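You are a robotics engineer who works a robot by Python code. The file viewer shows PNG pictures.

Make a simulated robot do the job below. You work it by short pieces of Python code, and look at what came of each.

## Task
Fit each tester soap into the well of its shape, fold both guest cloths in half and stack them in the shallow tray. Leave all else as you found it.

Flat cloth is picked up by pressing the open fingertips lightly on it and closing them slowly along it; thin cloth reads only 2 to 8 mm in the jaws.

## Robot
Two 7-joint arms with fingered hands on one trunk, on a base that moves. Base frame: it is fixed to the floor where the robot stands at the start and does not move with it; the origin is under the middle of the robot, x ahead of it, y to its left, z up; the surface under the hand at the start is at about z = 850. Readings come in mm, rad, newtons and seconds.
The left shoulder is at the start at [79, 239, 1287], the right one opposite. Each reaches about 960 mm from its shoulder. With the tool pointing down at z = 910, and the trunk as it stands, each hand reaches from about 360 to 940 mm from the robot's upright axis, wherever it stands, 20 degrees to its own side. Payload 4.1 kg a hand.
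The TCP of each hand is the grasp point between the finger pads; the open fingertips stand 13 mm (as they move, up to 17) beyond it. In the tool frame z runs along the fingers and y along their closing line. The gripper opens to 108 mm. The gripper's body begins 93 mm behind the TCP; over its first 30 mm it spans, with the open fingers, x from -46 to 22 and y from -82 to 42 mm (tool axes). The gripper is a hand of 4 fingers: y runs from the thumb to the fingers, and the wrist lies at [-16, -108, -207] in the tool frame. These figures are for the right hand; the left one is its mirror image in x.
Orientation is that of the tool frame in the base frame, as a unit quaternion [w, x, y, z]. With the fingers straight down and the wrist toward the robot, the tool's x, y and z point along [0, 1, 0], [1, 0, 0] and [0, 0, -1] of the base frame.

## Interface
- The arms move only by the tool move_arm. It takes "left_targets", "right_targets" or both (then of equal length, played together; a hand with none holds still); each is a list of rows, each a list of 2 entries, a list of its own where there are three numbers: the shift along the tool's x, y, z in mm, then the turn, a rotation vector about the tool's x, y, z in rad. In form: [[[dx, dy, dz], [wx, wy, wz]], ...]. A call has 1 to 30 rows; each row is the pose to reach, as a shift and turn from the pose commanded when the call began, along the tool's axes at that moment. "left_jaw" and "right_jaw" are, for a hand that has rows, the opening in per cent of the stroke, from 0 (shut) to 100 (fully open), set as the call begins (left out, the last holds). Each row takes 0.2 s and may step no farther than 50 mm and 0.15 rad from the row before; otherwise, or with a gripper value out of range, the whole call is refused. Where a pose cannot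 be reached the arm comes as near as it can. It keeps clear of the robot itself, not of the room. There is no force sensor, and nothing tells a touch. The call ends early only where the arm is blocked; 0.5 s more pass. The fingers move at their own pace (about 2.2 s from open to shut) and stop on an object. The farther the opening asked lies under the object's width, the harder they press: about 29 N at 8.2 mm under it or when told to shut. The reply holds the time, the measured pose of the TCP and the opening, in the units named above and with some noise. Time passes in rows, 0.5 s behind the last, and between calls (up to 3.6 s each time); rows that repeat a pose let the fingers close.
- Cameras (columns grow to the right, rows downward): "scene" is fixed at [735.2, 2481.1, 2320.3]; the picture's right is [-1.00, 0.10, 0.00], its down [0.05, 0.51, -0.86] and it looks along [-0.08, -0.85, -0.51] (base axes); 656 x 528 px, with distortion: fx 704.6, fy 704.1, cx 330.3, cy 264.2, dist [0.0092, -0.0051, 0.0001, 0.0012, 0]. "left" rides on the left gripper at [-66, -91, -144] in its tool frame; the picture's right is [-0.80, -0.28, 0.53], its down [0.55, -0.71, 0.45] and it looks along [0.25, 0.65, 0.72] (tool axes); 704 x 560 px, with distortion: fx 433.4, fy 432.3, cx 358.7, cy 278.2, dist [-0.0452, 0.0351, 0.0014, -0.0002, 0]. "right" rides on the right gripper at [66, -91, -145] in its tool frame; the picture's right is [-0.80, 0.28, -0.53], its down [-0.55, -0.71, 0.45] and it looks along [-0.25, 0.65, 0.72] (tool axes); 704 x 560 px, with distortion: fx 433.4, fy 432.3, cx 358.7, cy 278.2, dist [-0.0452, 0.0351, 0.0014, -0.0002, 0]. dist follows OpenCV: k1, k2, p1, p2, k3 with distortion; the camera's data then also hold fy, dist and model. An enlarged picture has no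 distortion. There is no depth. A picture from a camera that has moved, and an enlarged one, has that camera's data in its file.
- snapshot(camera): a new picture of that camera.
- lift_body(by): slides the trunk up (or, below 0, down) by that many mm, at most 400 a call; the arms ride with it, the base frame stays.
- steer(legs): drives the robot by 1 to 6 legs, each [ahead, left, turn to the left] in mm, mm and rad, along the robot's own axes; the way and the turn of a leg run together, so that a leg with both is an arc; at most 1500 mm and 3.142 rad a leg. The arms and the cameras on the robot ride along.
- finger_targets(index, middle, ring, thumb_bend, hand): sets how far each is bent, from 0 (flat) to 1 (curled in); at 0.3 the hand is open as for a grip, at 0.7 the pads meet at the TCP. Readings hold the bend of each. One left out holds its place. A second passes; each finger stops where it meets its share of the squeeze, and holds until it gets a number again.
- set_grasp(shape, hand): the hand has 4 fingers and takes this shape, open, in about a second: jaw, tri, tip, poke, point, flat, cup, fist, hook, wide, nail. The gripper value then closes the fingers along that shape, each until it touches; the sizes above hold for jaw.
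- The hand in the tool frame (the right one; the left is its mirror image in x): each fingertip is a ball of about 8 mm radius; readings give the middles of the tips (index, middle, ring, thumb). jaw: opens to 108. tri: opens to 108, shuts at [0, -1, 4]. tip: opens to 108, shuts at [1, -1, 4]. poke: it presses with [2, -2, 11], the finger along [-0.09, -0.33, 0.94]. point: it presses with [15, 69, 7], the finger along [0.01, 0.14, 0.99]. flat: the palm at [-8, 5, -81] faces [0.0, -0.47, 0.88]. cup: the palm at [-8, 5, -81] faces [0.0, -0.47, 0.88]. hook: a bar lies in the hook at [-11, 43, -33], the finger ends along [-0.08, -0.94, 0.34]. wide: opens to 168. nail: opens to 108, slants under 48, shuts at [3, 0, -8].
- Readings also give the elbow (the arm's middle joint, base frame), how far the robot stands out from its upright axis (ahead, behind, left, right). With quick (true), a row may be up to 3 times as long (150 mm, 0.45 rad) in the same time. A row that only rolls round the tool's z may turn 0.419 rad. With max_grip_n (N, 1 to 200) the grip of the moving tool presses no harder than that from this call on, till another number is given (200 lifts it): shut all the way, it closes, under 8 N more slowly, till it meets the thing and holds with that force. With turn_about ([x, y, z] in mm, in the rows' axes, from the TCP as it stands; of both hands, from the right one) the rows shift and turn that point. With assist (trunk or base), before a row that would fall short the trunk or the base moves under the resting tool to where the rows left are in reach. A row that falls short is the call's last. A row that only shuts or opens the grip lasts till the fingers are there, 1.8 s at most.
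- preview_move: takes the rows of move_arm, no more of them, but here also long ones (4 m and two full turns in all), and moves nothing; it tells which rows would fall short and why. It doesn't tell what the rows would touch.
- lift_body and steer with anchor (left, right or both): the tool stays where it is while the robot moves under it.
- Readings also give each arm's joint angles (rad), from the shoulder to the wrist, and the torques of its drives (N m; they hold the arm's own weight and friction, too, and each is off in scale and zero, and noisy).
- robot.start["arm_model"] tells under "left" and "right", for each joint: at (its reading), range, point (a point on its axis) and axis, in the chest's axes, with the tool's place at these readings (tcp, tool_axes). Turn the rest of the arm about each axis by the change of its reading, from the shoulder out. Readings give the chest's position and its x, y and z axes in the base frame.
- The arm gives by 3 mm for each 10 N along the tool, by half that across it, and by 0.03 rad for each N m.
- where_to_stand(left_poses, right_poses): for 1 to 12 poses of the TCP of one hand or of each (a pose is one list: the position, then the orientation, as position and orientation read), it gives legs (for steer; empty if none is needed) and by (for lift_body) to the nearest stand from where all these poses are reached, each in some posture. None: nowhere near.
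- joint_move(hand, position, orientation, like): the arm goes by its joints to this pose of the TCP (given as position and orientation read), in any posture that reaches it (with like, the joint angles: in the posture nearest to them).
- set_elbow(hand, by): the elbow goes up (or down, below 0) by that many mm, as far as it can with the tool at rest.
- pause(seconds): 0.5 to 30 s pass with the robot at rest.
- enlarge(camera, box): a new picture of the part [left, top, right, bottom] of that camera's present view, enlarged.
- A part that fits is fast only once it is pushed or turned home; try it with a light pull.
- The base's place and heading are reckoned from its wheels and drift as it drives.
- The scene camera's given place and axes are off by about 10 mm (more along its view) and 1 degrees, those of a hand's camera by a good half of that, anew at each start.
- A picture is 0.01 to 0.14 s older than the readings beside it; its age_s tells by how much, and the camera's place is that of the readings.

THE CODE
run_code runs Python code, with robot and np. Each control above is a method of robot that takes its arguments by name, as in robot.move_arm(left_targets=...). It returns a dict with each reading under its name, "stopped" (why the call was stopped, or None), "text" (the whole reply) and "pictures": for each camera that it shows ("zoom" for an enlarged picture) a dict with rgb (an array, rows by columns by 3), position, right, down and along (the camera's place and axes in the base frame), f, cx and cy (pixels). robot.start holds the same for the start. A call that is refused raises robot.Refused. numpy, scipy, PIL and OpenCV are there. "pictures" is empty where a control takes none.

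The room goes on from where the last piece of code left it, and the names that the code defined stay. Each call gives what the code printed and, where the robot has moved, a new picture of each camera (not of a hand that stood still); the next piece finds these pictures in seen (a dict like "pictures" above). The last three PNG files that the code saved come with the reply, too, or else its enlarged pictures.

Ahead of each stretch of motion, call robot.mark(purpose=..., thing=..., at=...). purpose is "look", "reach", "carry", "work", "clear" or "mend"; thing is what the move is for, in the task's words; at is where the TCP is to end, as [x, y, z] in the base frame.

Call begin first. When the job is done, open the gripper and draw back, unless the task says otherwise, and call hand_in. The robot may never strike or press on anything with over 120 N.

Request:
begin()

```text
The code runs in /workdir/runs/start0.
time_s: 0.0
left_position: [597.9, 338.6, 1046.4]
left_orientation: [0.0, 0.707, 0.707, -0.001]
left_width: 107.6
left_shape: jaw
left_bend: [0.3, 0.3, 0.3, 0.3]
left_fingertips: [[-9.4, 60.5, 4.1], [9.9, 61.8, 4.0], [28.2, 62.1, 0.2], [6.8, -61.3, 2.1]]
left_joint angles: [0.429, 0.668, -0.126, 2.182, 0.569, -1.784, 0.565]
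left_joint torques: [15.9, 10.14, 6.47, 5.49, -0.97, 0.78, 0.0]
left_elbow: [257.3, 457.0, 1027.2]
right_position: [459.0, -163.1, 983.7]
right_orientation: [0.0, 0.707, 0.707, -0.001]
right_width: 108.0
right_shape: jaw
right_bend: [0.3, 0.3, 0.3, 0.3]
right_fingertips: [[9.1, 60.8, 3.9], [-9.6, 61.7, 3.5], [-28.0, 62.0, 0.1], [-6.8, -61.2, 2.8]]
right_joint angles: [0.173, -0.01, -0.414, 2.456, -0.246, -2.011, 0.305]
right_joint torques: [9.34, -2.16, 1.32, 6.58, -0.52, 0.73, 0.17]
right_elbow: [162.4, -220.1, 910.7]
trunk travel left (down, up): [-792.0, 148.0]
robot x, y, heading: [-0.6, -2.9, -0.002]
stands out: [680.0, 289.0, 542.0, 303.0]
chest position: [4.4, 0.3, 1286.5]
chest axes: [[1.0, 0.0, -0.003], [0.0, 1.0, -0.001], [0.003, 0.001, 1.0]]
at 0 s; pictures: scene, right, left
```

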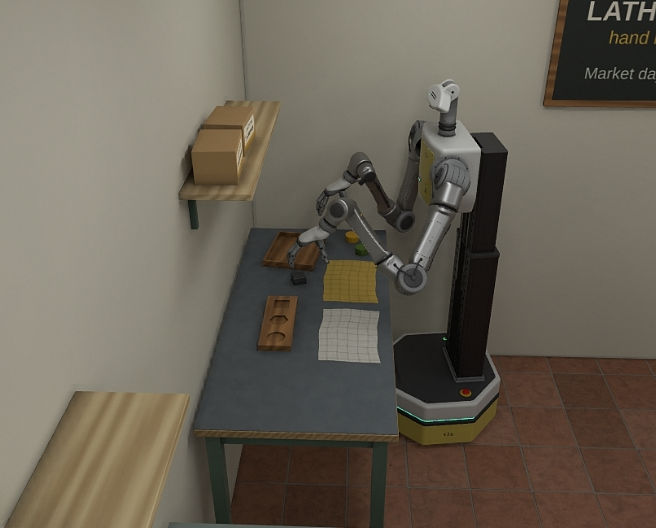

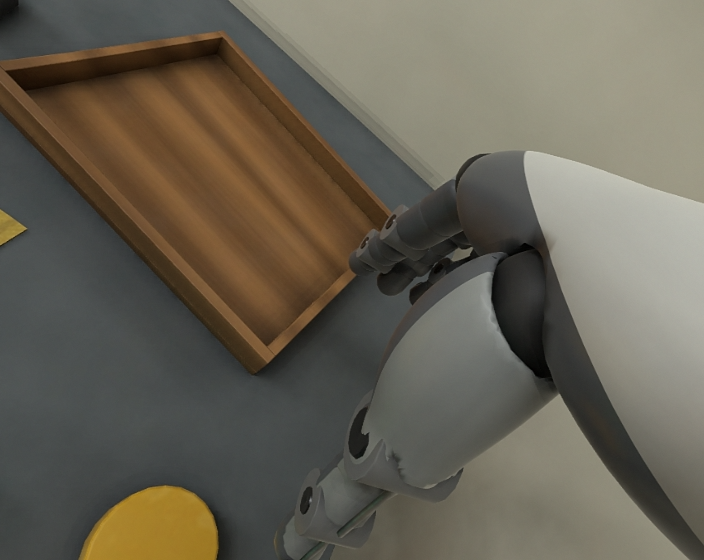

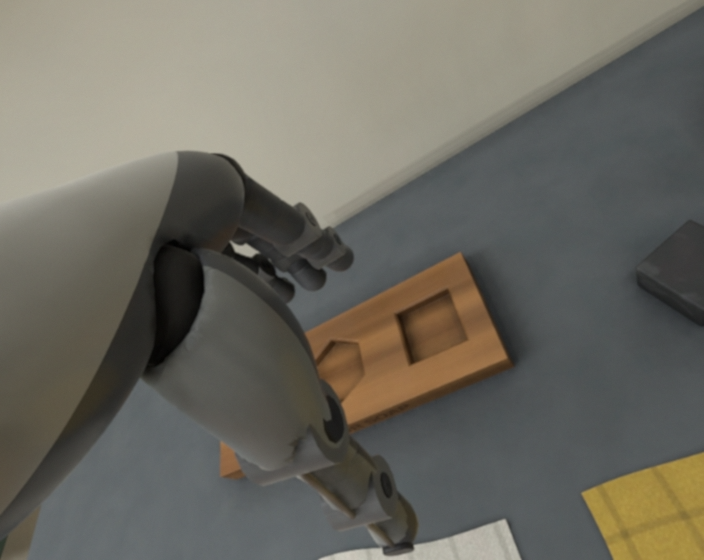

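```python
import numpy as np, cv2
from PIL import Image
print(robot.start.keys())
for k,v in robot.start['pictures'].items():
    print(k,{a:b for a,b in v.items() if a!='rgb'})
print(robot.start['arm_model'])
r=robot.enlarge(camera='scene',box=[240,215,400,375])
z1=r['pictures']['zoom']; print({a:b for a,b in z1.items() if a!='rgb'}, z1['rgb'].shape)
r=robot.enlarge(camera='scene',box=[280,215,390,305])
z2=r['pictures']['zoom']
r=robot.enlarge(camera='scene',box=[240,280,340,365])
z3=r['pictures']['zoom']
```

```text
dict_keys(['stopped', 'text', 'time_s', 'left_position', 'left_orientation', 'left_width', 'left_shape', 'left_bend', 'left_fingertips', 'left_joint angles', 'left_joint torques', 'left_elbow', 'right_position', 'right_orientation', 'right_width', 'right_shape', 'right_bend', 'right_fingertips', 'right_joint angles', 'right_joint torques', 'right_elbow', 'trunk travel left (down, up)', 'robot x, y, heading', 'stands out', 'chest position', 'chest axes', 'pictures', 'arm_model'])
scene {'position': array([ 735.2, 2481.1, 2320.3]), 'right': array([-0.9953,  0.0968,  0.    ]), 'down': array([ 0.0498,  0.512 , -0.8576]), 'along': array([-0.083 , -0.8535, -0.5144]), 'f': 704.6, 'cx': 330.3, 'cy': 264.2, 'fy': 704.1, 'dist': array([ 0.0092, -0.0051,  0.0001,  0.0012,  0.    ]), 'model': 'radial', 'age_s': 0.025}
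right {'position': array([ 368.3,  -97.5, 1129.2]), 'right': array([ 0.284 , -0.7967,  0.5336]), 'down': array([-0.7069, -0.55  , -0.4448]), 'along': array([ 0.6479, -0.2509, -0.7193]), 'f': 433.4, 'cx': 358.7, 'cy': 278.2, 'fy': 432.3, 'dist': array([-0.0452,  0.0351,  0.0014, -0.0002,  0.    ]), 'model': 'radial', 'age_s': 0.046}
left {'position': array([ 507.5,  272.4, 1192.1]), 'right': array([-0.2833, -0.7984, -0.5314]), 'down': array([-0.7067,  0.5484, -0.4472]), 'along': array([ 0.6484,  0.2488, -0.7195]), 'f': 433.4, 'cx': 358.7, 'cy': 278.2, 'fy': 432.3, 'dist': array([-0.0452,  0.0351,  0.0014, -0.0002,  0.    ]), 'model': 'radial', 'age_s': 0.03}
{'left': {'at': [0.4297, 0.66898, -0.12654, 2.18184, 0.56863, -1.7832, 0.56514], 'range': [[-1.15192, 2.96706], [-0.40143, 2.56563], [-2.56563, 2.56563], [0.03491, 2.51327], [-2.86234, 2.86234], [-2.00713, 2.00713], [-3.00197, 3.00197]], 'point': [[66.2, 164.3, 0.7], [75.2, 237.3, 2.7], [120.1, 305.8, -77.9], [253.8, 458.4, -255.8], [336.4, 414.4, -197.6], [483.0, 351.8, -26.7], [516.3, 351.8, -70.5]], 'axis': [[0.0009, -0.955, -0.2965], [0.9079, -0.1235, 0.4005], [-0.3906, -0.5958, 0.7017], [0.0362, -0.7716, -0.635], [-0.5293, 0.5242, -0.6671], [-0.426, -0.8442, -0.3253], [-0.6056, -0.0011, 0.7958]], 'slides': [False, False, False, False, False, False, False], 'tcp': [592.2, 335.8, -233.1], 'tool_axes': [[-0.0002, 1.0, 0.0011], [1.0, 0.0002, 0.0047], [0.0047, 0.0011, -1.0]]}, 'right': {'at': [0.17261, -0.01047, -0.41312, 2.45498, -0.24592, -2.01027, 0.30543], 'range': [[-1.15192, 2.96706], [-0.40143, 2.56563], [-2.56563, 2.56563], [0.03491, 2.51327], [-2.86234, 2.86234], [-2.00713, 2.00713], [-3.00197, 3.00197]], 'point': [[66.2, -167.0, 0.3], [69.9, -240.5, 0.6], [89.0, -238.7, -112.7], [161.4, -220.4, -372.0], [231.6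, -180.5, -296.9], [343.6, -181.8, -91.7], [376.9, -181.8, -135.5]], 'axis': [[-0.0009, -0.9556, 0.2945], [-0.9846, -0.0506, -0.1671], [0.1665, 0.0158, -0.9859], [0.4433, -0.8943, 0.0606], [0.4295, 0.2713, 0.8613], [0.2385, -0.954, 0.1815], [0.6054, -0.0001, -0.7959]], 'slides': [False, False, False, False, False, False, False], 'tcp': [452.8, -165.5, -298.2], 'tool_axes': [[0.0008, 1.0, 0.0005], [1.0, -0.0008, 0.0046], [0.0046, 0.0005, -1.0]]}}
{'position': array([ 735.2, 2481.1, 2320.3]), 'right': array([-0.9953,  0.0968,  0.    ]), 'down': array([ 0.0498,  0.512 , -0.8576]), 'along': array([-0.083 , -0.8535, -0.5144]), 'f': 2320.8, 'cx': 361.9, 'cy': 162.2, 'age_s': 0.025} (527, 656, 3)
at 0 s; pictures: 002_zoom.png, 003_zoom.png, 004_zoom.png
```

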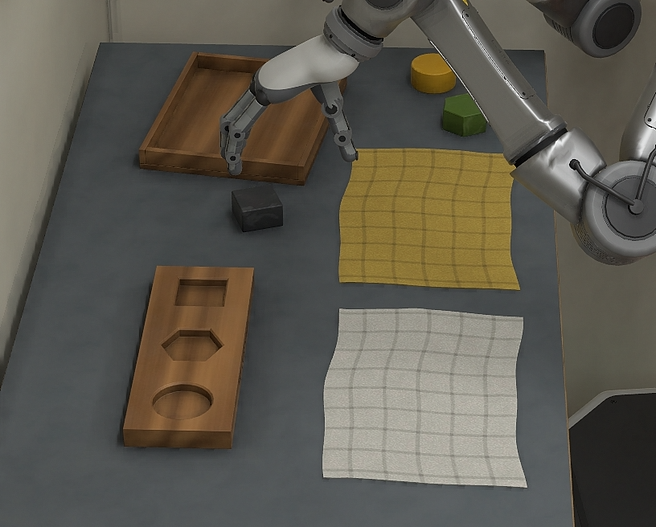

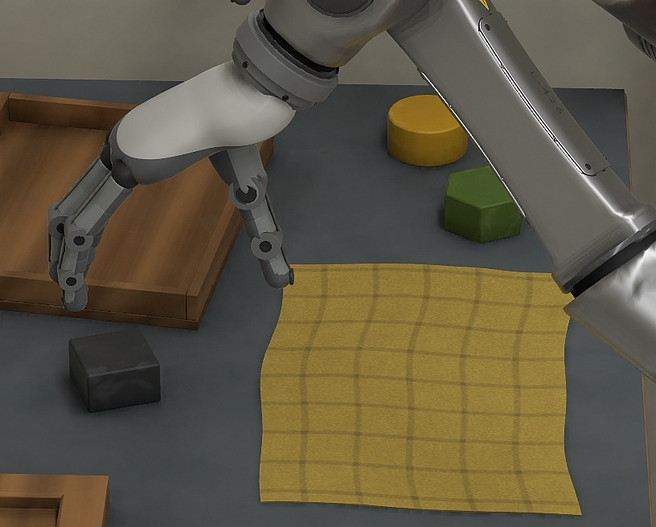

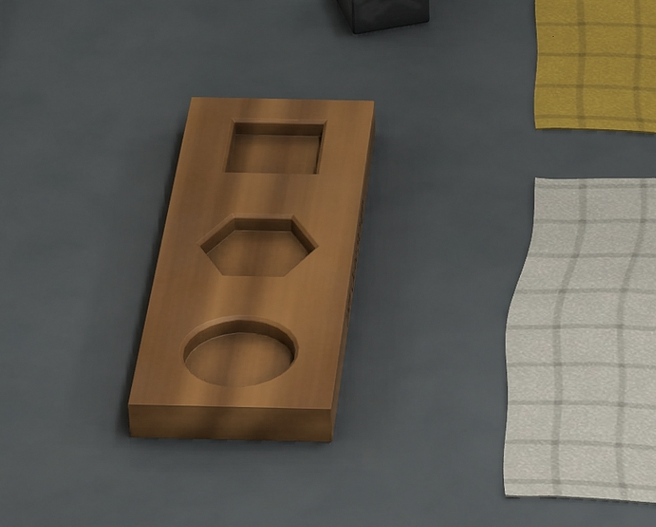

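```python
from scipy.spatial.transform import Rotation as Rot
import pickle
def camR(c): 
    M=np.array([c['right'],c['down'],c['along']],float)
    U,S,Vt=np.linalg.svd(M); return U@Vt
def K(c): return np.array([[c['f'],0,c['cx']],[0,c.get('fy',c['f']),c['cy']],[0,0,1.]])
def D(c): return np.array(c['dist'],float) if 'dist' in c else np.zeros(5)
def ray(c,uv):
    p=cv2.undistortPoints(np.array(uv,float).reshape(-1,1,2),K(c),D(c)).reshape(-1,2)
    d=np.c_[p,np.ones(len(p))]@camR(c)
    return d/np.linalg.norm(d,axis=1)[:,None]
def onz(c,uv,z):
    d=ray(c,uv); o=np.array(c['position'],float)
    return o+d*((z-o[2])/d[:,2])[:,None]
def proj(c,P):
    P=np.array(P,float).reshape(-1,3); q=(P-c['position'])@camR(c).T
    uv,_=cv2.projectPoints(q,np.zeros(3),np.zeros(3),K(c),D(c))
    uv=uv.reshape(-1,2); uv[q[:,2]<=1]=-1e4
    r=np.hypot(q[:,0],q[:,1])/np.maximum(q[:,2],1e-6); uv[r>1.4]=-1e4
    return uv
def tri(obs):
    A=np.zeros((3,3));b=np.zeros(3);L=[]
    for c,uv in obs:
        d=ray(c,[uv])[0];M=np.eye(3)-np.outer(d,d);A+=M;b+=M@c['position'];L.append((M,c['position']))
    p=np.linalg.solve(A,b); return p,[float(np.linalg.norm(M@(p-o))) for M,o in L]
def topview(c,z,x0,x1,y0,y1,s=1.0,grid=50):
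    # image up = +x, left = +y
    xs=np.arange(x1,x0,-1/s); ys=np.arange(y1,y0,-1/s)
    X,Y=np.meshgrid(xs,ys,indexing='ij')
    uv=proj(c,np.c_[X.ravel(),Y.ravel(),np.full(X.size,z)]).astype(np.float32)
    im=cv2.remap(np.ascontiguousarray(c['rgb']),uv[:,0].reshape(X.shape),uv[:,1].reshape(X.shape),cv2.INTER_CUBIC)
    if grid:
        for x in np.arange(np.ceil(x0/grid)*grid,x1,grid):
            r=int(round((x1-x)*s)); cv2.line(im,(0,r),(8,r),(255,255,255),1); cv2.putText(im,str(int(x)),(10,r+4),0,0.35,(255,255,255),1)
            for y in np.arange(np.ceil(y0/grid)*grid,y1,grid):
                cv2.circle(im,(int(round((y1-y)*s)),r),1,(255,0,0),-1)
        for y in np.arange(np.ceil(y0/grid)*grid,y1,grid):
            q=int(round((y1-y)*s)); cv2.line(im,(q,0),(q,8),(255,255,255),1); cv2.putText(im,str(int(y)),(q-10,20),0,0.35,(255,255,255),1)
    return im
def save(im,n): Image.fromarray(im).save(n)
S0=robot.start['pictures']
save(topview(z1,850,250,950,-400,700,1.0),'t_scene.png')
save(topview(S0['left'],850,250,950,-400,700,1.0),'t_left.png')
save(topview(S0['right'],850,250,950,-400,700,1.0),'t_right.png')
```

```text
at 0 s; pictures: t_scene.png, t_left.png, t_right.png
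```

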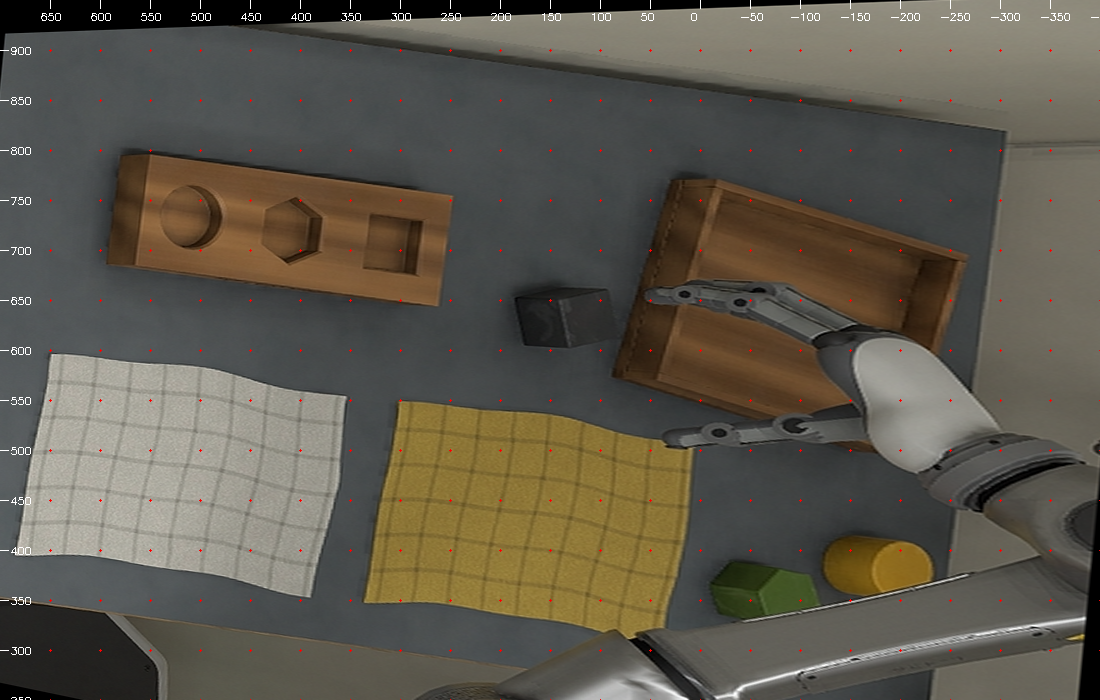

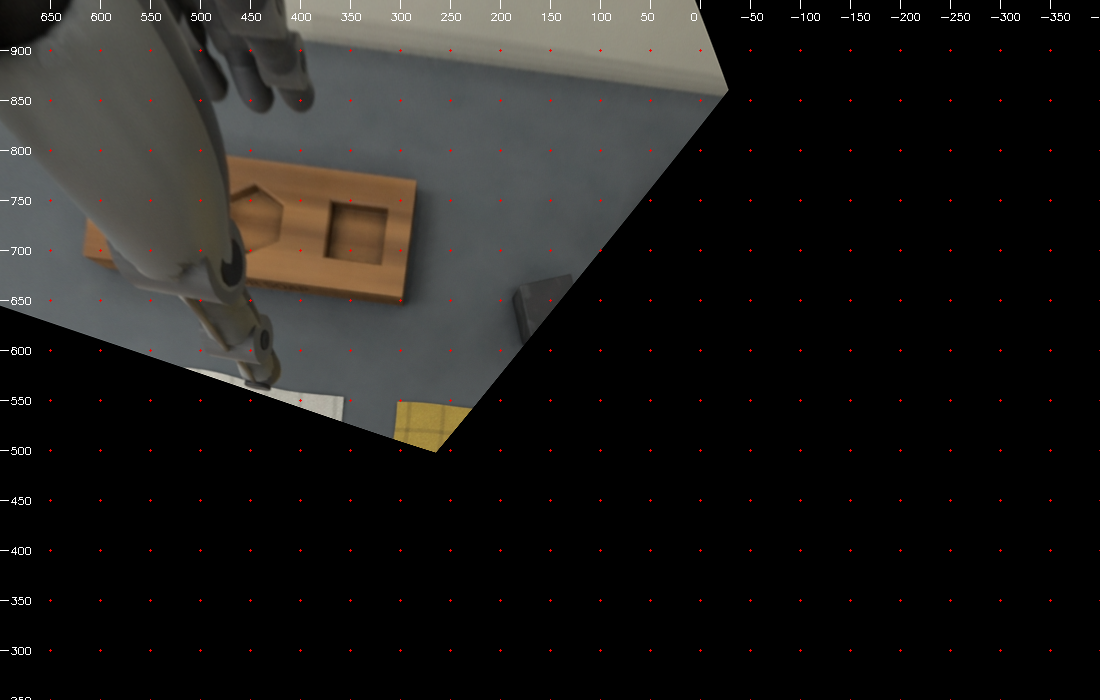

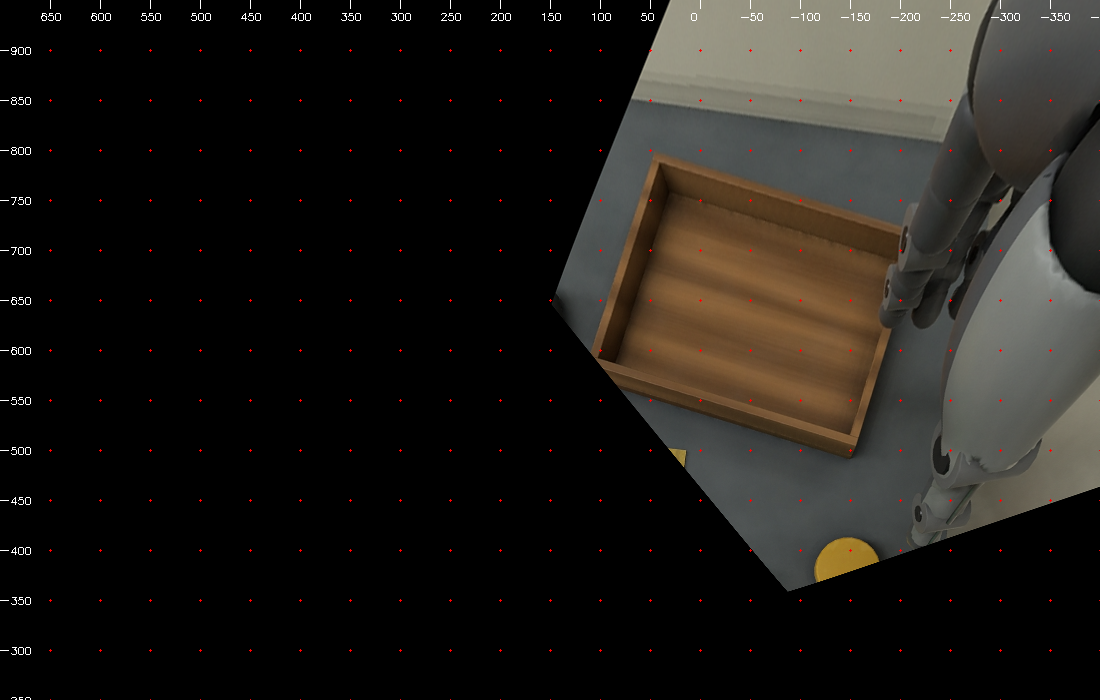

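```python
def zoom(cam,box,name=None):
    r=robot.enlarge(camera=cam,box=list(map(int,box))); c=r['pictures']['zoom']
    if name: save(c['rgb'],name)
    return c
zl=zoom('left',[290,235,530,435],'zl.png')
zs=zoom('scene',[335,222,385,262],'zs.png')
zq=zoom('scene',[275,258,325,298],'zq.png')
```

```text
at 0 s; pictures: zl.png, zs.png, zq.png
```

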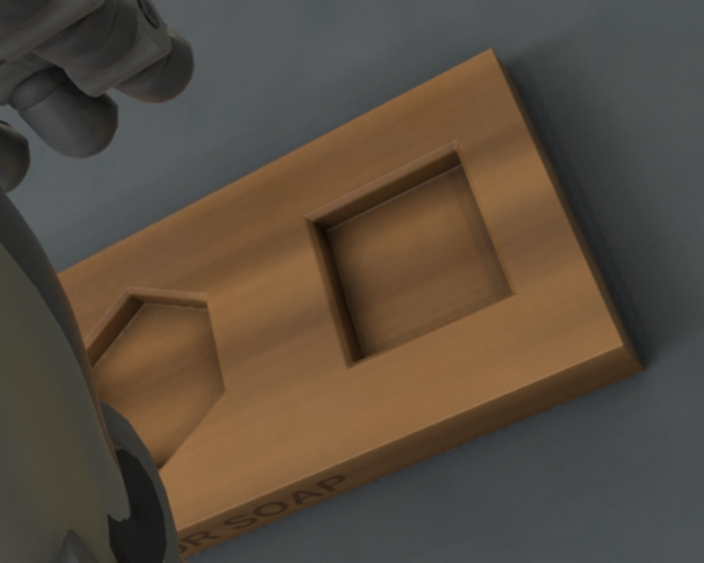

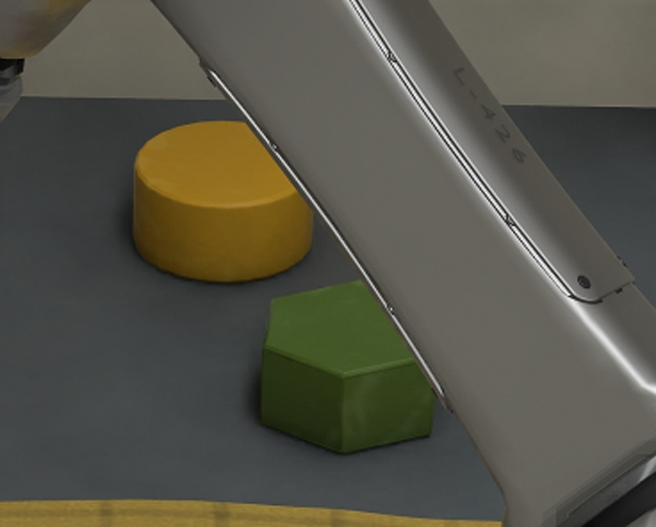

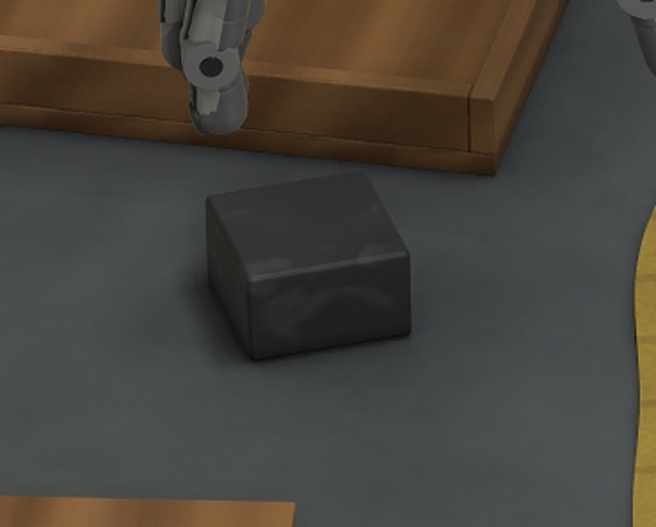

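```python
np.set_printoptions(precision=1,suppress=True,linewidth=150)
def height(c,uvb,uvt,z0=850):
    b=onz(c,[uvb],z0)[0]
    zs_=np.arange(0,80,0.1); P=b+np.c_[0*zs_,0*zs_,zs_]
    e=np.linalg.norm(proj(c,P)-uvt,axis=1); return b,zs_[e.argmin()],e.min()
print('black',height(zq,(253,361),(247,279)),height(zq,(411,335),(411,254)))
print('green',height(zs,(343,454),(343,376)),height(zs,(261,424),(263,347)))
print('board',height(z3,(131,437),(129,404)),height(z3,(331,442),(333,409)), height(zl,(644,370),(622,345)))
print('tray',height(zq,(495,175),(493,98)))
def poly(P):
    P=np.array(P); d=np.roll(P,-1,0)-P
    print(P,'\n c',P.mean(0),'len',np.linalg.norm(d,axis=1),'ang',np.degrees(np.arctan2(d[:,1],d[:,0])))
poly(onz(zq,[(205,197),(364,171),(412,254),(247,279)],882))
poly(onz(zs,[(271,299),(263,347),(343,376),(425,360)],882))
poly(onz(z3,[(191,97),(375,101),(333,409),(129,404)],870))
poly(onz(z3,[(231,121),(327,122),(321,174),(222,172)],870))
poly(onz(zl,[(304,218),(458,141),(516,294),(348,368)],870))
poly(onz(z3,[(229,215),(296,216),(319,246),(289,277),(220,276),(197,246)],870))
poly(onz(zl,[(127,287),(211,292),(227,390)],870))
poly(onz(z3,[(182,351),(241,316),(300,351),(241,387)],870))
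poly(onz(zl,[(493,48),(622,345)],870))
```

```text
black (array([651.8, 186.9, 850. ]), np.float64(28.6), np.float64(3.44106661756817)) (array([604.5, 177.2, 850. ]), np.float64(28.200000000000003), np.float64(1.6830039953661777))
green (array([365.2,  -7.8, 850. ]), np.float64(28.3), np.float64(2.0365459927316505)) (array([388.4, -29. , 850. ]), np.float64(28.0), np.float64(0.4050261164714297))
board (array([794.4, 580.3, 850. ]), np.float64(22.400000000000002), np.float64(0.198821400631745)) (array([686.4, 595.2, 850. ]), np.float64(22.400000000000002), np.float64(3.207384844394842)) (array([644. , 297.2, 850. ]), np.float64(22.200000000000003), np.float64(0.4835752912801527))
tray (array([572.9,  89.3, 850. ]), np.float64(27.3), np.float64(0.8507945495114217))
[[663.  145.5 882. ]
 [615.1 135.3 882. ]
 [604.1 183.2 882. ]
 [653.  192.3 882. ]] 
 c [633.8 164.1 882. ] len [48.9 49.2 49.7 47.9] ang [-168.   103.    10.5  -78. ]
[[382.9 -52.2 882. ]
 [389.3 -22.  882. ]
 [366.7  -1.4 882. ]
 [339.8  -8.9 882. ]] 
 c [369.7 -21.2 882. ] len [30.9 30.5 27.9 61. ] ang [  78.   137.6 -164.4  -45.2]
[[754.6 278.7 870. ]
 [644.8 293.7 870. ]
 [684.6 592.2 870. ]
 [794.4 577.1 870. ]] 
 c [719.6 435.4 870. ] len [110.8 301.1 110.8 301.1] ang [172.2  82.4  -7.8 -97.6]
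[[731.4 306.9 870. ]
 [674.5 313.5 870. ]
 [680.6 367.7 870. ]
 [738.2 360.1 870. ]] 
 c [706.2 337.1 870. ] len [57.2 54.5 58.1 53.6] ang [173.4  83.6  -7.6 -97.3]
[[737.3 364.7 870. ]
 [730.  307.7 870. ]
 [673.9 315.5 870. ]
 [681.4 371.2 870. ]] 
 c [705.7 339.8 870. ] len [57.4 56.6 56.2 56.3] ang [-97.3 172.1  82.4  -6.6]
[[735.4 404.2 870. ]
 [697.  409.  870. ]
 [685.2 440.  870. ]
 [703.4 468.4 870. ]
 [742.1 463.7 870. ]
 [754.4 433.2 870. ]] 
 c [719.6 436.4 870. ] len [38.7 33.2 33.8 39.  32.8 34.7] ang [ 173.   110.9   57.3   -7.   -68.  -123.3]
[[754.  435.3 870. ]
 [732.5 405.3 870. ]
 [696.9 411.6 870. ]] 
 c [727.8 417.4 870. ] len [36.9 36.1 61.8] ang [-125.7  170.    22.6]
[[764.9 532.1 870. ]
 [731.5 502.8 870. ]
 [700.2 538.4 870. ]
 [733.5 567.9 870. ]] 
 c [732.5 535.3 870. ] len [44.4 47.4 44.5 47.5] ang [-138.7  131.4   41.4  -48.7]
[[753.4 282.8 870. ]
 [645.  297.2 870. ]] 
 c [699.2 290.  870. ] len [109.4 109.4] ang [172.4  -7.6]
at 0 s; pictures: none, as the robot has not moved
```

```python
import time
sc=S0['scene']
print('wall/floor',onz(sc,[(500,356),(655,359)],0))
print('table',onz(sc,[(251,228),(386,230),(398,435),(194,430)],850))
for z in (1300,1350,1400,1450,1500): print('shelf',z,onz(sc,[(226,101),(280,101),(253,195),(180,193)],z).tolist())
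print('legs',onz(sc,[(377,527),(220,527)],300))
print('tray top'); poly(onz(S0['right'],[(223,32),(-3,62),(262,372)],877))
print('white'); poly(onz(z1,[(339,308),(523,317),(527,487),(322,477)],851))
print('yellow'); poly(onz(z1,[(357,149),(515,154),(520,290),(338,282)],851))
zt=zoom('scene',[255,222,335,282],'zt.png')
zr=zoom('right',[0,10,440,390],'zr.png')
zb=zoom('scene',[330,40,560,460],'zb.png')
```

```text
wall/floor [[ -435.4  -348.9     0. ]
 [-1230.7  -247.8     0. ]]
table [[ 818.  -303.6  850. ]
 [ 224.9 -226.9  850. ]
 [ 396.4 1015.   850. ]
 [ 984.2  937.9  850. ]]
shelf 1300 [[905.9747497944004, -707.3536716800336, 1300.0], [659.4284418245375, -683.258589098496, 1300.0], [785.7902491270834, 311.8057328855148, 1300.0], [1031.8423319416524, 272.05227034069094, 1300.0]]
shelf 1350 [[897.605899956392, -551.1028791837075, 1350.0], [663.1416417743297, -528.1885808117913, 1350.0], [783.3110641262463, 418.1124204830103, 1350.0], [1017.3053167529013, 380.3070841042563, 1350.0]]
shelf 1400 [[889.2370501183835, -394.8520866873814, 1400.0], [666.8548417241221, -373.1185725250866, 1400.0], [780.831879125409, 524.4191080805051, 1400.0], [1002.7683015641504, 488.561897867821, 1400.0]]
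shelf 1450 [[880.868200280375, -238.60129419105488, 1450.0], [670.5680416739144, -218.0485642383819, 1450.0], [778.3526941245718, 630.7257956780002, 1450.0], [988.2312863753993, 596.8167116313862, 1450.0]]
shelf 1500 [[872.4993504423667, -82.35050169472879, 1500.0], [674.2812416237068, -62.97855595167721, 1500.0], [775.8735091237347, 737.0324832754952, 1500.0], [973.6942711866484, 705.0715253949511, 1500.0]]
legs [[419.9 891.2 300. ]
 [956.6 839.4 300. ]]
tray top
[[ 754.4   30.4  877. ]
 [ 573.1   89.7  877. ]
 [ 484.3 -149.3  877. ]] 
 c [603.9  -9.7 877. ] len [190.7 255.  324.4] ang [ 161.9 -110.4   33.7]
white
[[554.1 355.  851. ]
 [352.8 392.2 851. ]
 [395.1 686.2 851. ]
 [597.4 650.7 851. ]] 
 c [474.8 521.  851. ] len [204.7 297.1 205.4 298.9] ang [169.5  81.8 -10.  -98.3]
yellow
[[501.1  10.8 851. ]
 [307.5  41.9 851. ]
 [347.8 339.2 851. ]
 [550.6 303.2 851. ]] 
 c [426.8 173.8 851. ] len [196.  300.  205.9 296.6] ang [170.9  82.3 -10.1 -99.6]
at 0 s; pictures: zt.png, zr.png, zb.png
```

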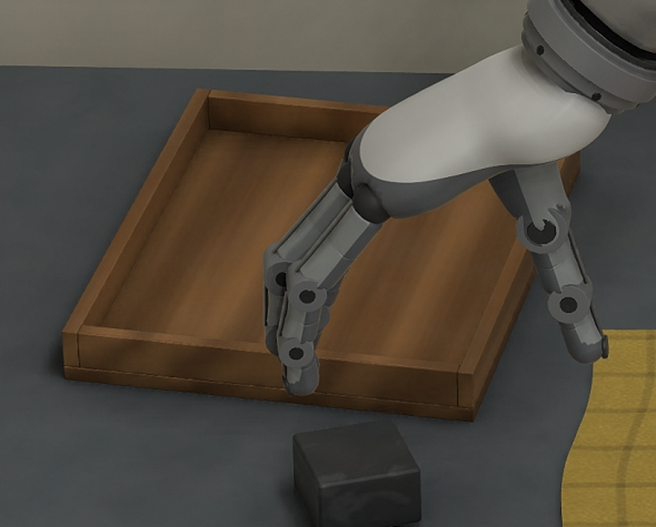

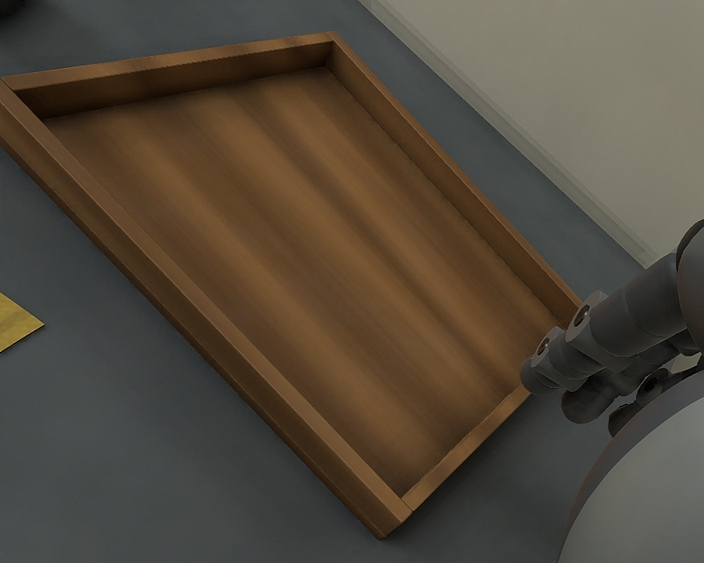

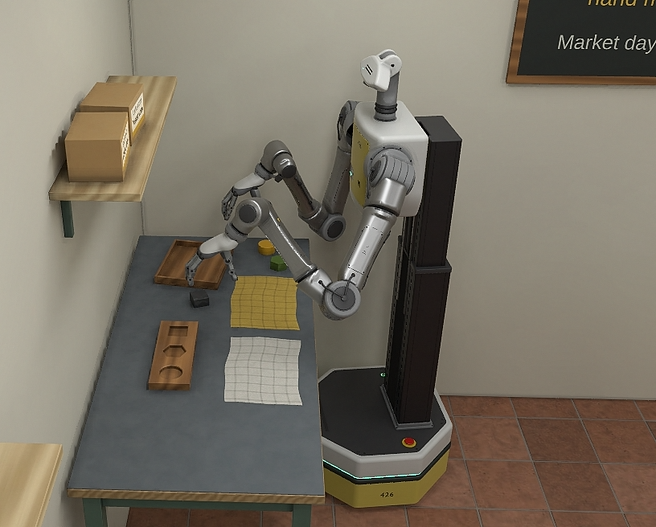

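```python
from scipy.optimize import least_squares
AM=robot.start['arm_model']
def rodr(a,t):
    a=np.asarray(a); Kx=np.array([[0,-a[2],a[1]],[a[2],0,-a[0]],[-a[1],a[0],0]]); return np.eye(3)+np.sin(t)*Kx+(1-np.cos(t))*Kx@Kx
_M={h:dict(at=np.array(AM[h]['at']),pt=np.array(AM[h]['point']),ax=np.array(AM[h]['axis'])/np.linalg.norm(AM[h]['axis'],axis=1)[:,None],tcp=np.array(AM[h]['tcp']),ta=np.array(AM[h]['tool_axes']).T,rg=np.array(AM[h]['range'])) for h in AM}
def fk(h,q):
    m=_M[h];R=np.eye(3);t=np.zeros(3);pts=[];axs=[]
    for i in range(7):
        pts.append(R@m['pt'][i]+t);axs.append(R@m['ax'][i])
        Ri=rodr(m['ax'][i],q[i]-m['at'][i]); t=R@(m['pt'][i]-Ri@m['pt'][i])+t; R=R@Ri
    return R@m['tcp']+t,R@m['ta'],np.array(pts),np.array(axs)
def Rz(d): return Rot.from_euler('z',d,degrees=True).as_matrix()
R0=np.array([[0,1,0],[1,0,0],[0,0,-1.]]).T
def RT(yaw,pitch=0,roll=0):
    # pitch>0: fingers tip forward (toward tool y); roll about tool y
    return Rz(yaw)@R0@Rot.from_euler('x',-pitch,degrees=True).as_matrix()@Rot.from_euler('y',roll,degrees=True).as_matrix()
def ik(h,p,R,q0,it=80,mar=0.05):
    m=_M[h];q=np.array(q0,float);lo=m['rg'][:,0]+mar;hi=m['rg'][:,1]-mar
    for k in range(it):
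        P,Rr,pts,axs=fk(h,q)
        e=np.r_[(p-P)/300,Rot.from_matrix(R@Rr.T).as_rotvec()]
        if np.linalg.norm(e)<1e-3: return q,True
        J=np.r_[np.cross(axs,P-pts).T/300,axs.T]
        w=np.ones(7)
        for _ in range(3):
            Jw=J*w; dq=w*(Jw.T@np.linalg.solve(Jw@Jw.T+1e-3*np.eye(6),e))
            bad=((q<=lo+1e-6)&(dq<0))|((q>=hi-1e-6)&(dq>0))
            if not bad.any(): break
            w[bad]=0
        dq*=min(1,0.3/np.abs(dq).max()) if np.abs(dq).max()>0 else 1
        q=np.clip(q+dq,lo,hi)
    return q,False
def tochest(p,R,base,dz=0):
    Rb=Rz(base[2]); return Rb.T@(np.array(p,float)-[base[0],base[1],0])-[5,3,1283+dz],Rb.T@R
def fromchest(p,base,dz=0):
    return (np.array(p)+[5,3,1283+dz])@Rz(base[2]).T+[base[0],base[1],0]
rng=np.random.default_rng(0)
def sols(h,p,R,base,dz=0,n=12):
    pc,Rc=tochest(p,R,base,dz); out=[]
    for k in range(n):
        q0=_M[h]['at'].copy() if k==0 else np.array([rng.uniform(0,1.8),rng.uniform(0,1.6),rng.uniform(-1.5,1.5),rng.uniform(.8,2.2),rng.uniform(-1.5,1.5),rng.uniform(-1.8,0),rng.uniform(-2,2)])
        q,ok=ik(h,pc,Rc,q0,50)
        if ok: out.append((q,fromchest(fk(h,q)[2][3],base,dz)))
    return out
for h in AM:
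    P,R,pts,axs=fk(h,_M[h]['at']); print(h,np.linalg.norm(pts[3]-pts[1]),np.linalg.norm(pts[5]-pts[3]),R.T@(pts[5]-P),R.T@axs[6]*100)
t=time.time()
for pos in [(400,150,870),(500,150,870),(600,150,870),(500,0,870),(600,0,870),(500,350,870),(600,350,870),(450,-150,870)]:
    s=''
    for yaw in range(-180,180,20):
        s+='%d:%d '%(yaw,len(sols('left',pos,RT(yaw),(0,0,0),0,4)))
    print(pos,s)
print(time.time()-t)
```

```text
left 384.19450802946153 341.1495419900194 [  16.2 -108.2 -206.9] [ -0.  -60.2 -79.9]
right 384.1965903024128 336.5336387346739 [ -16.3 -108.2 -207. ] [-0.  60.2 79.9]
(400, 150, 870) -180:1 -160:2 -140:2 -120:2 -100:3 -80:4 -60:3 -40:2 -20:2 0:3 20:3 40:3 60:2 80:0 100:0 120:0 140:0 160:1 
(500, 150, 870) -180:1 -160:2 -140:3 -120:3 -100:3 -80:4 -60:4 -40:4 -20:4 0:4 20:4 40:3 60:4 80:1 100:1 120:1 140:1 160:1 
(600, 150, 870) -180:1 -160:3 -140:3 -120:3 -100:4 -80:2 -60:3 -40:4 -20:3 0:4 20:4 40:3 60:3 80:4 100:1 120:1 140:2 160:2 
(500, 0, 870) -180:2 -160:1 -140:3 -120:3 -100:4 -80:3 -60:4 -40:3 -20:3 0:4 20:4 40:3 60:0 80:0 100:2 120:1 140:0 160:1 
(600, 0, 870) -180:1 -160:2 -140:2 -120:3 -100:3 -80:4 -60:4 -40:3 -20:4 0:4 20:4 40:4 60:4 80:1 100:0 120:1 140:1 160:2 
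(500, 350, 870) -180:3 -160:4 -140:4 -120:3 -100:4 -80:3 -60:4 -40:4 -20:4 0:4 20:4 40:4 60:4 80:4 100:3 120:2 140:1 160:1 
(600, 350, 870) -180:2 -160:3 -140:3 -120:4 -100:3 -80:4 -60:4 -40:4 -20:4 0:3 20:4 40:3 60:3 80:4 100:3 120:2 140:3 160:4 
(450, -150, 870) -180:1 -160:2 -140:4 -120:2 -100:4 -80:4 -60:4 -40:4 -20:4 0:4 20:3 40:1 60:0 80:0 100:1 120:0 140:2 160:0 
9.62259030342102
at 0 s; pictures: none, as the robot has not moved
```

```python
from scipy.spatial.transform import Slerp
from scipy.interpolate import CubicSpline, PchipInterpolator
def q2R(q): return Rot.from_quat([q[1],q[2],q[3],q[0]]).as_matrix()
def R2q(R): x,y,z,w=Rot.from_matrix(R).as_quat(); return [float(w),float(x),float(y),float(z)]
LAST=robot.start
CMD={h:(np.array(LAST[h+'_position'],float),q2R(LAST[h+'_orientation'])) for h in ('left','right')}
def rows_of(h,poses):
    p0,Rr=CMD[h]
    return [[[float(v) for v in Rr.T@(np.array(p)-p0)],[float(v) for v in Rot.from_matrix(Rr.T@R).as_rotvec()]] for p,R in poses]
r=robot.preview_move(left_targets=rows_of('left',[((634,165,950),RT(-10)),((634,165,878),RT(11))]))
print(r)
r=robot.preview_move(right_targets=rows_of('right',[((385,-150,950),RT(0)),((385,-150,878),RT(0))]))
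print(r)
print(robot.where_to_stand(right_poses=[[385,-150,878]+R2q(RT(-30)),[732,538,890]+R2q(RT(25)),[362,-35,878]+R2q(RT(-30))]))
import inspect
print([m for m in dir(robot) if not m.startswith('_')])
```

```text
{'stopped': None, 'text': 'every row is in reach\nleft fingertips at the last pose, as now bent (base frame): [[695.0, 166.0, 876.0], [693.0, 185.0, 876.0], [689.0, 203.0, 880.0], [572.0, 159.0, 878.0]]', 'every row is in reach': '', 'left fingertips at the last pose, as now bent (base frame)': [[695.0, 166.0, 876.0], [693.0, 185.0, 876.0], [689.0, 203.0, 880.0], [572.0, 159.0, 878.0]], 'pictures': {}}
{'stopped': None, 'text': "right hand would fall short: row 1 (row 1: the arm would meet the robot's body; short by 28.0 mm and 0.0 rad; another posture of the arm reaches the last pose; with assist the robot looks for a place from which the rows are in reach)\nright fingertips at the last pose, as now bent (base frame): [[445.0, -142.0, 875.0], [446.0, -161.0, 875.0], [446.0, -179.0, 879.0], [323.0, -158.0, 877.0]]", 'right hand would fall short': "row 1 (row 1: the arm would meet the robot's body; short by 28.0 mm and 0.0 rad; another posture of the arm reaches the last pose; with assist the robot looks for a place from which the rows are in reach)", 'right fingertips at the last pose, as now bent (base frame)': [[445.0, -142.0, 875.0], [446.0, -161.0, 875.0], [446.0, -179.0, 879.0], [323.0, -158.0, 877.0]], 'pictures': {}}
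{'stopped': None, 'text': 'legs: [[300.0, 225.0, 0.0]]\nby: 0.0', 'legs': [[300.0, 225.0, 0.0]], 'by': 0.0, 'pictures': {}}
['Refused', 'start']
at 0 s; pictures: scene
```

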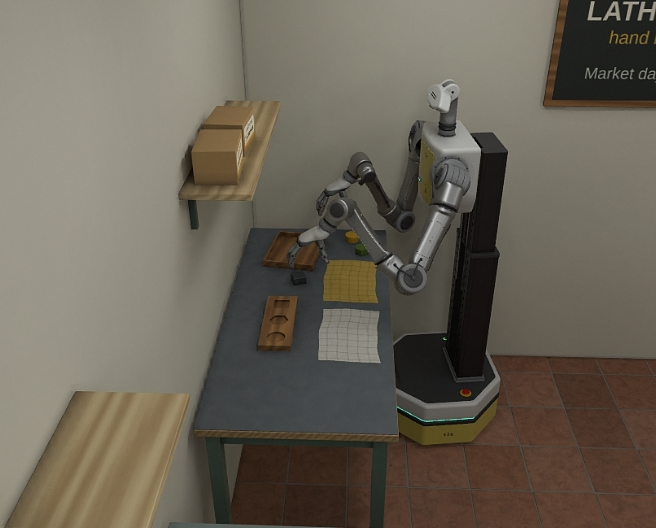

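```python
LOG=[]
def yawof(R): return np.degrees(np.arctan2(R[1,1],R[0,1]))
def show(r,hs=('left','right')):
    print('t',r.get('time_s'),'stopped',r['stopped'],'base',r.get('robot x, y, heading'),'chest',r.get('chest position'))
    for h in hs:
        if h+'_position' in r:
            R=q2R(r[h+'_orientation']); e=np.array(r[h+'_position'])-CMD[h][0]
            print(h,r[h+'_position'],'yaw %.1f'%yawof(R),'err',e,'rerr',np.degrees(Rot.from_matrix(R@CMD[h][1].T).as_rotvec()),'w',r[h+'_width'],'elbow',r[h+'_elbow'])
            print('   q',r[h+'_joint angles'],'tips',r[h+'_fingertips'],'tq',r[h+'_joint torques'])
def curve(h,wps,m=200):
    P=np.array([CMD[h][0]]+[np.array(w[0],float) for w in wps]); Rs=[CMD[h][1]]+[w[1] for w in wps]
    d=np.array([max(np.linalg.norm(P[i+1]-P[i]),300*Rot.from_matrix(Rs[i+1]@Rs[i].T).magnitude(),1e-3) for i in range(len(wps))])
    s=np.r_[0,np.cumsum(d)]; u=np.linspace(0,s[-1],m)
    Pp=PchipInterpolator(s,P)(u); Rr=Slerp(s,Rot.from_matrix(Rs))(np.clip(u,0,s[-1]))
    dd=np.maximum(np.linalg.norm(np.diff(Pp,axis=0),axis=1),300*(Rr[1:]*Rr[:-1].inv()).magnitude())+1e-9
    return Pp,Rr,np.r_[0,np.cumsum(dd)]
def ease(n,a=0.25):
    t=np.linspace(0,1,400); v=np.minimum(1,np.minimum(t,1-t)/a*0.75+0.25); s=np.cumsum(v); s=(s-s[0])/(s[-1]-s[0])
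    return np.interp(np.arange(1,n+1)/n,t,s)
def sample(cv,n):
    Pp,Rr,s=cv; u=ease(n)*s[-1]
    P=np.array([np.interp(u,s,Pp[:,k]) for k in range(3)]).T; R=Slerp(s,Rr)(np.clip(u,0,s[-1])).as_matrix()
    return list(zip(P,R))
def play(poses,preview=False,quiet=False,**kw):
    global LAST
    a={h+'_targets':rows_of(h,p) for h,p in poses.items()}
    if preview:
        r=robot.preview_move(**a); print(r['text']); return r
    r=robot.move_arm(**a,**kw); LAST=r
    for h,p in poses.items(): CMD[h]=(np.array(p[-1][0],float),np.array(p[-1][1]))
    LOG.append(r)
    if not quiet: show(r,list(poses))
    if r['stopped']: print(r['text'])
    return r
def go(left=None,right=None,v=40,n=None,**kw):
    cv={h:curve(h,w) for h,w in (('left',left),('right',right)) if w}
    if n is None: n=max(2,int(np.ceil(max(c[2][-1] for c in cv.values())/v/0.81)))
    return play({h:sample(c,n) for h,c in cv.items()},**kw)
def mark(p,t,at): robot.mark(purpose=p,thing=t,at=[float(x) for x in at])
mark('reach','square tester soap',(634,165,878))
r=robot.set_grasp(shape='tri',hand='left'); show(r,['left'])
r=go(left=[((634,165,935),RT(11))],left_jaw=75)
print(r['text'])
```

```text
t 0.9 stopped None base [-0.6, -2.9, -0.002] chest [4.4, 0.3, 1286.5]
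left [597.9, 338.8, 1046.1] yaw -0.0 err [ 0.   0.2 -0.3] rerr [0. 0. 0.] w 105.4 elbow [255.4, 458.6, 1025.0]
   q [0.429, 0.668, -0.126, 2.182, 0.569, -1.784, 0.565] tips [[-10.0, 60.9, 3.7], [9.9, 61.8, 4.0], [28.1, -7.8, -58.4], [6.8, -61.3, 2.1]] tq [15.99, 9.92, 6.34, 5.3, -1.0, 0.82, -0.02]
t 3.4 stopped None base [-0.6, -2.9, -0.002] chest [4.4, -0.4, 1284.1]
left [633.5, 162.5, 938.9] yaw 11.0 err [-0.5 -2.5  3.9] rerr [0.1 0.1 0. ] w 80.9 elbow [288.6, 333.6, 975.0]
   q [0.496, 0.335, -0.55, 1.925, 0.063, -1.719, 0.892] tips [[-8.8, 48.0, 4.9], [10.3, 48.5, 3.9], [25.8, -8.5, -59.5], [4.8, -47.4, 2.9]] tq [17.11, 3.53, 5.48, 7.31, -1.26, 0.53, -0.02]
time_s: 3.4
left_position: [633.5, 162.5, 938.9]
left_orientation: [-0.001, 0.636, 0.772, 0.0]
left_width: 80.9
left_shape: tri
left_bend: [0.4, 0.4, 0.95, 0.4]
left_fingertips: [[-8.8, 48.0, 4.9], [10.3, 48.5, 3.9], [25.8, -8.5, -59.5], [4.8, -47.4, 2.9]]
left_joint angles: [0.496, 0.335, -0.55, 1.925, 0.063, -1.719, 0.892]
left_joint torques: [17.11, 3.53, 5.48, 7.31, -1.26, 0.53, -0.02]
left_elbow: [288.6, 333.6, 975.0]
right_position: [457.3, -163.4, 985.2]
right_orientation: [0.0, 0.707, 0.707, -0.001]
right_width: 108.0
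right_shape: jaw
right_bend: [0.3, 0.3, 0.3, 0.3]
right_fingertips: [[9.1, 60.8, 3.9], [-9.6, 61.7, 3.5], [-28.0, 62.0, 0.1], [-6.8, -61.2, 2.8]]
right_joint angles: [0.175, -0.01, -0.414, 2.456, -0.246, -2.014, 0.305]
right_joint torques: [9.58, -2.03, 1.32, 6.32, -0.44, 0.7, 0.18]
right_elbow: [163.3, -219.7, 911.2]
left joints allow a turn about the tool's z of: [4.363, -1.047]
trunk travel left (down, up): [-792.0, 148.0]
robot x, y, heading: [-0.6, -2.9, -0.002]
stands out: [710.0, 289.0, 407.0, 304.0]
chest position: [4.4, -0.4, 1284.1]
chest axes: [[1.0, -0.0001, -0.0031], [0.0001, 1.0, -0.0003], [0.0031, 0.0003, 1.0]]
at 3 s; pictures: scene, left
```

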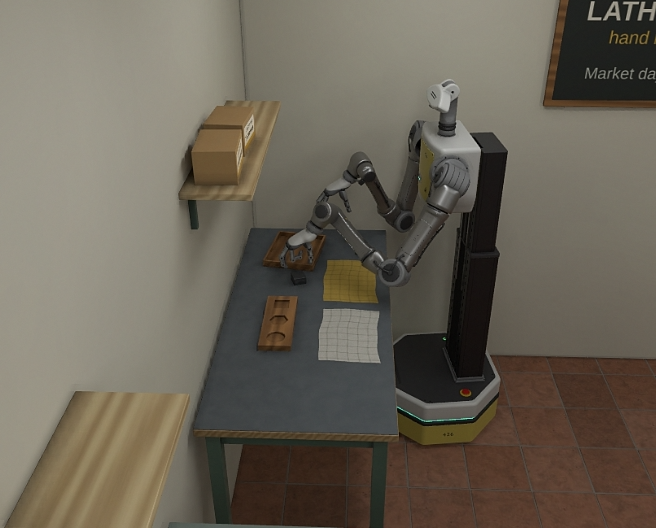

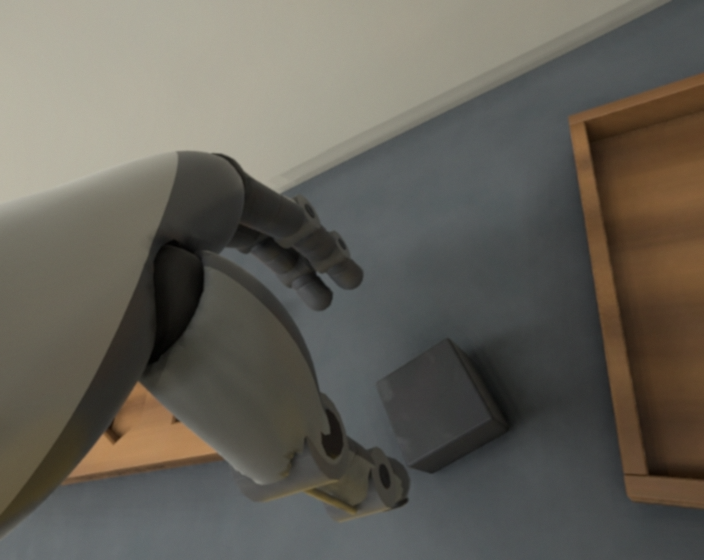

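```python
L1=seen['left']
zl1=zoom('left',[350,320,550,480],'a.png')
print(zl1['position'],L1['position'])
r=robot.snapshot(camera='left'); print(r['text'])
zs1=zoom('scene',[270,235,330,295],'b.png')
```

```text
[ 556.8   80.5 1083.4] [ 556.8   80.5 1083.4]
taken
at 3 s; pictures: a.png, b.png
```

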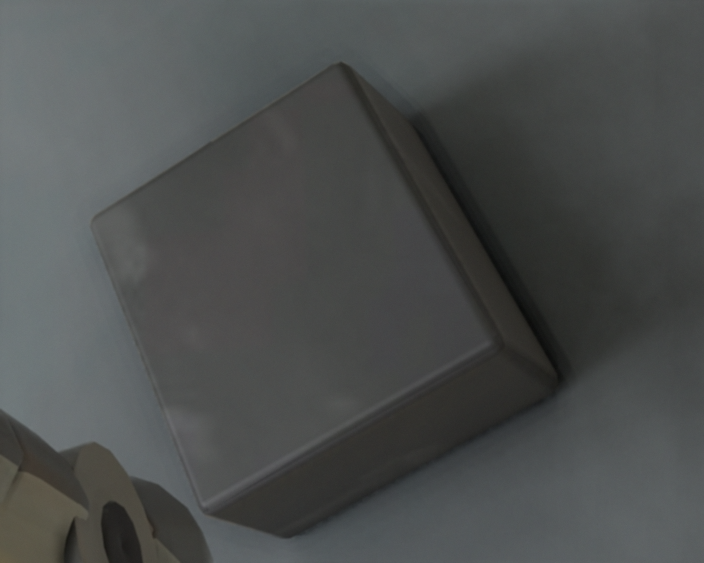

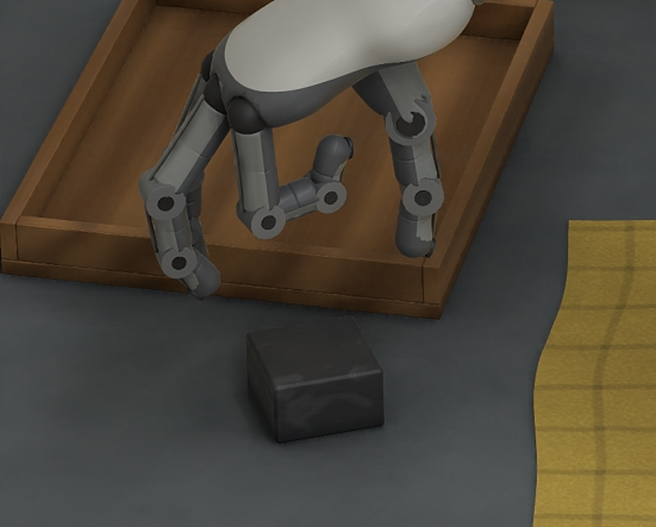

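```python
print(height(zl1,(562,385),(502,347)),height(zl1,(287,540),(203,515)))
for z in (878,881): poly(onz(zl1,[(342,61),(502,347),(203,515),(89,221)],z))
poly(onz(zq,[(205,197),(364,171),(412,254),(247,279)],878.5))
def tipsw(r,h): return np.array(r[h+'_position'])+np.array(r[h+'_fingertips'])@q2R(r[h+'_orientation']).T
def overlay(c,P,rad=None,col=(255,0,0),im=None):
    im=np.ascontiguousarray(c['rgb']).copy() if im is None else im
    for p,uv in zip(np.array(P).reshape(-1,3),proj(c,P)):
        if abs(uv[0])>5000: continue
        rr=2 if rad is None else rad*c['f']/((p-c['position'])@camR(c)[2])
        cv2.circle(im,(int(round(uv[0]*16)),int(round(uv[1]*16))),int(rr*16),col,1,cv2.LINE_AA,4)
    return im
T=tipsw(LAST,'left'); print(T)
save(overlay(zs1,T,8),'a.png')
zl2=zoom('left',[270,230,390,326]); save(overlay(zl2,T,8),'b.png')
# same points in two left views
print(tri([(S0['left'],(637,269)),(L1,(377,383))]))
print(onz(L1,[(569,119),(627,476)],877.5), onz(L1,[(629,501)],850))
```

```text
(array([614.2, 128. , 850. ]), np.float64(27.8), np.float64(2.7026996698884185)) (array([603.4, 175.3, 850. ]), np.float64(28.6), np.float64(0.9027255005498751))
[[661.2 138.7 878. ]
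 [613.9 128.2 878. ]
 [603.7 175.6 878. ]
 [650.9 186.1 878. ]] 
 c [632.4 157.1 878. ] len [48.4 48.4 48.4 48.5] ang [-167.6  102.2   12.6  -77.8]
[[659.7 137.8 881. ]
 [613.1 127.5 881. ]
 [603.  174.2 881. ]
 [649.5 184.5 881. ]] 
 c [631.3 156.  881. ] len [47.7 47.7 47.7 47.8] ang [-167.6  102.2   12.6  -77.8]
[[662.8 139.8 878.5]
 [614.8 129.6 878.5]
 [603.7 177.6 878.5]
 [652.8 186.7 878.5]] 
 c [633.5 158.5 878.5] len [49.  49.3 49.9 48. ] ang [-168.   103.    10.5  -78. ]
[[682.3 163.1 933.9]
 [679.1 181.9 935. ]
 [620.3 186.1 998.5]
 [586.1 158.1 936.1]]
(array([652.5, 187. , 873.8]), [0.2668695704692493, 0.26686957046926424])
[[765.3  31.7 877.5]
 [579.6  85.6 877.5]] [[573.5  89.8 850. ]]
at 3 s; pictures: a.png, b.png
```

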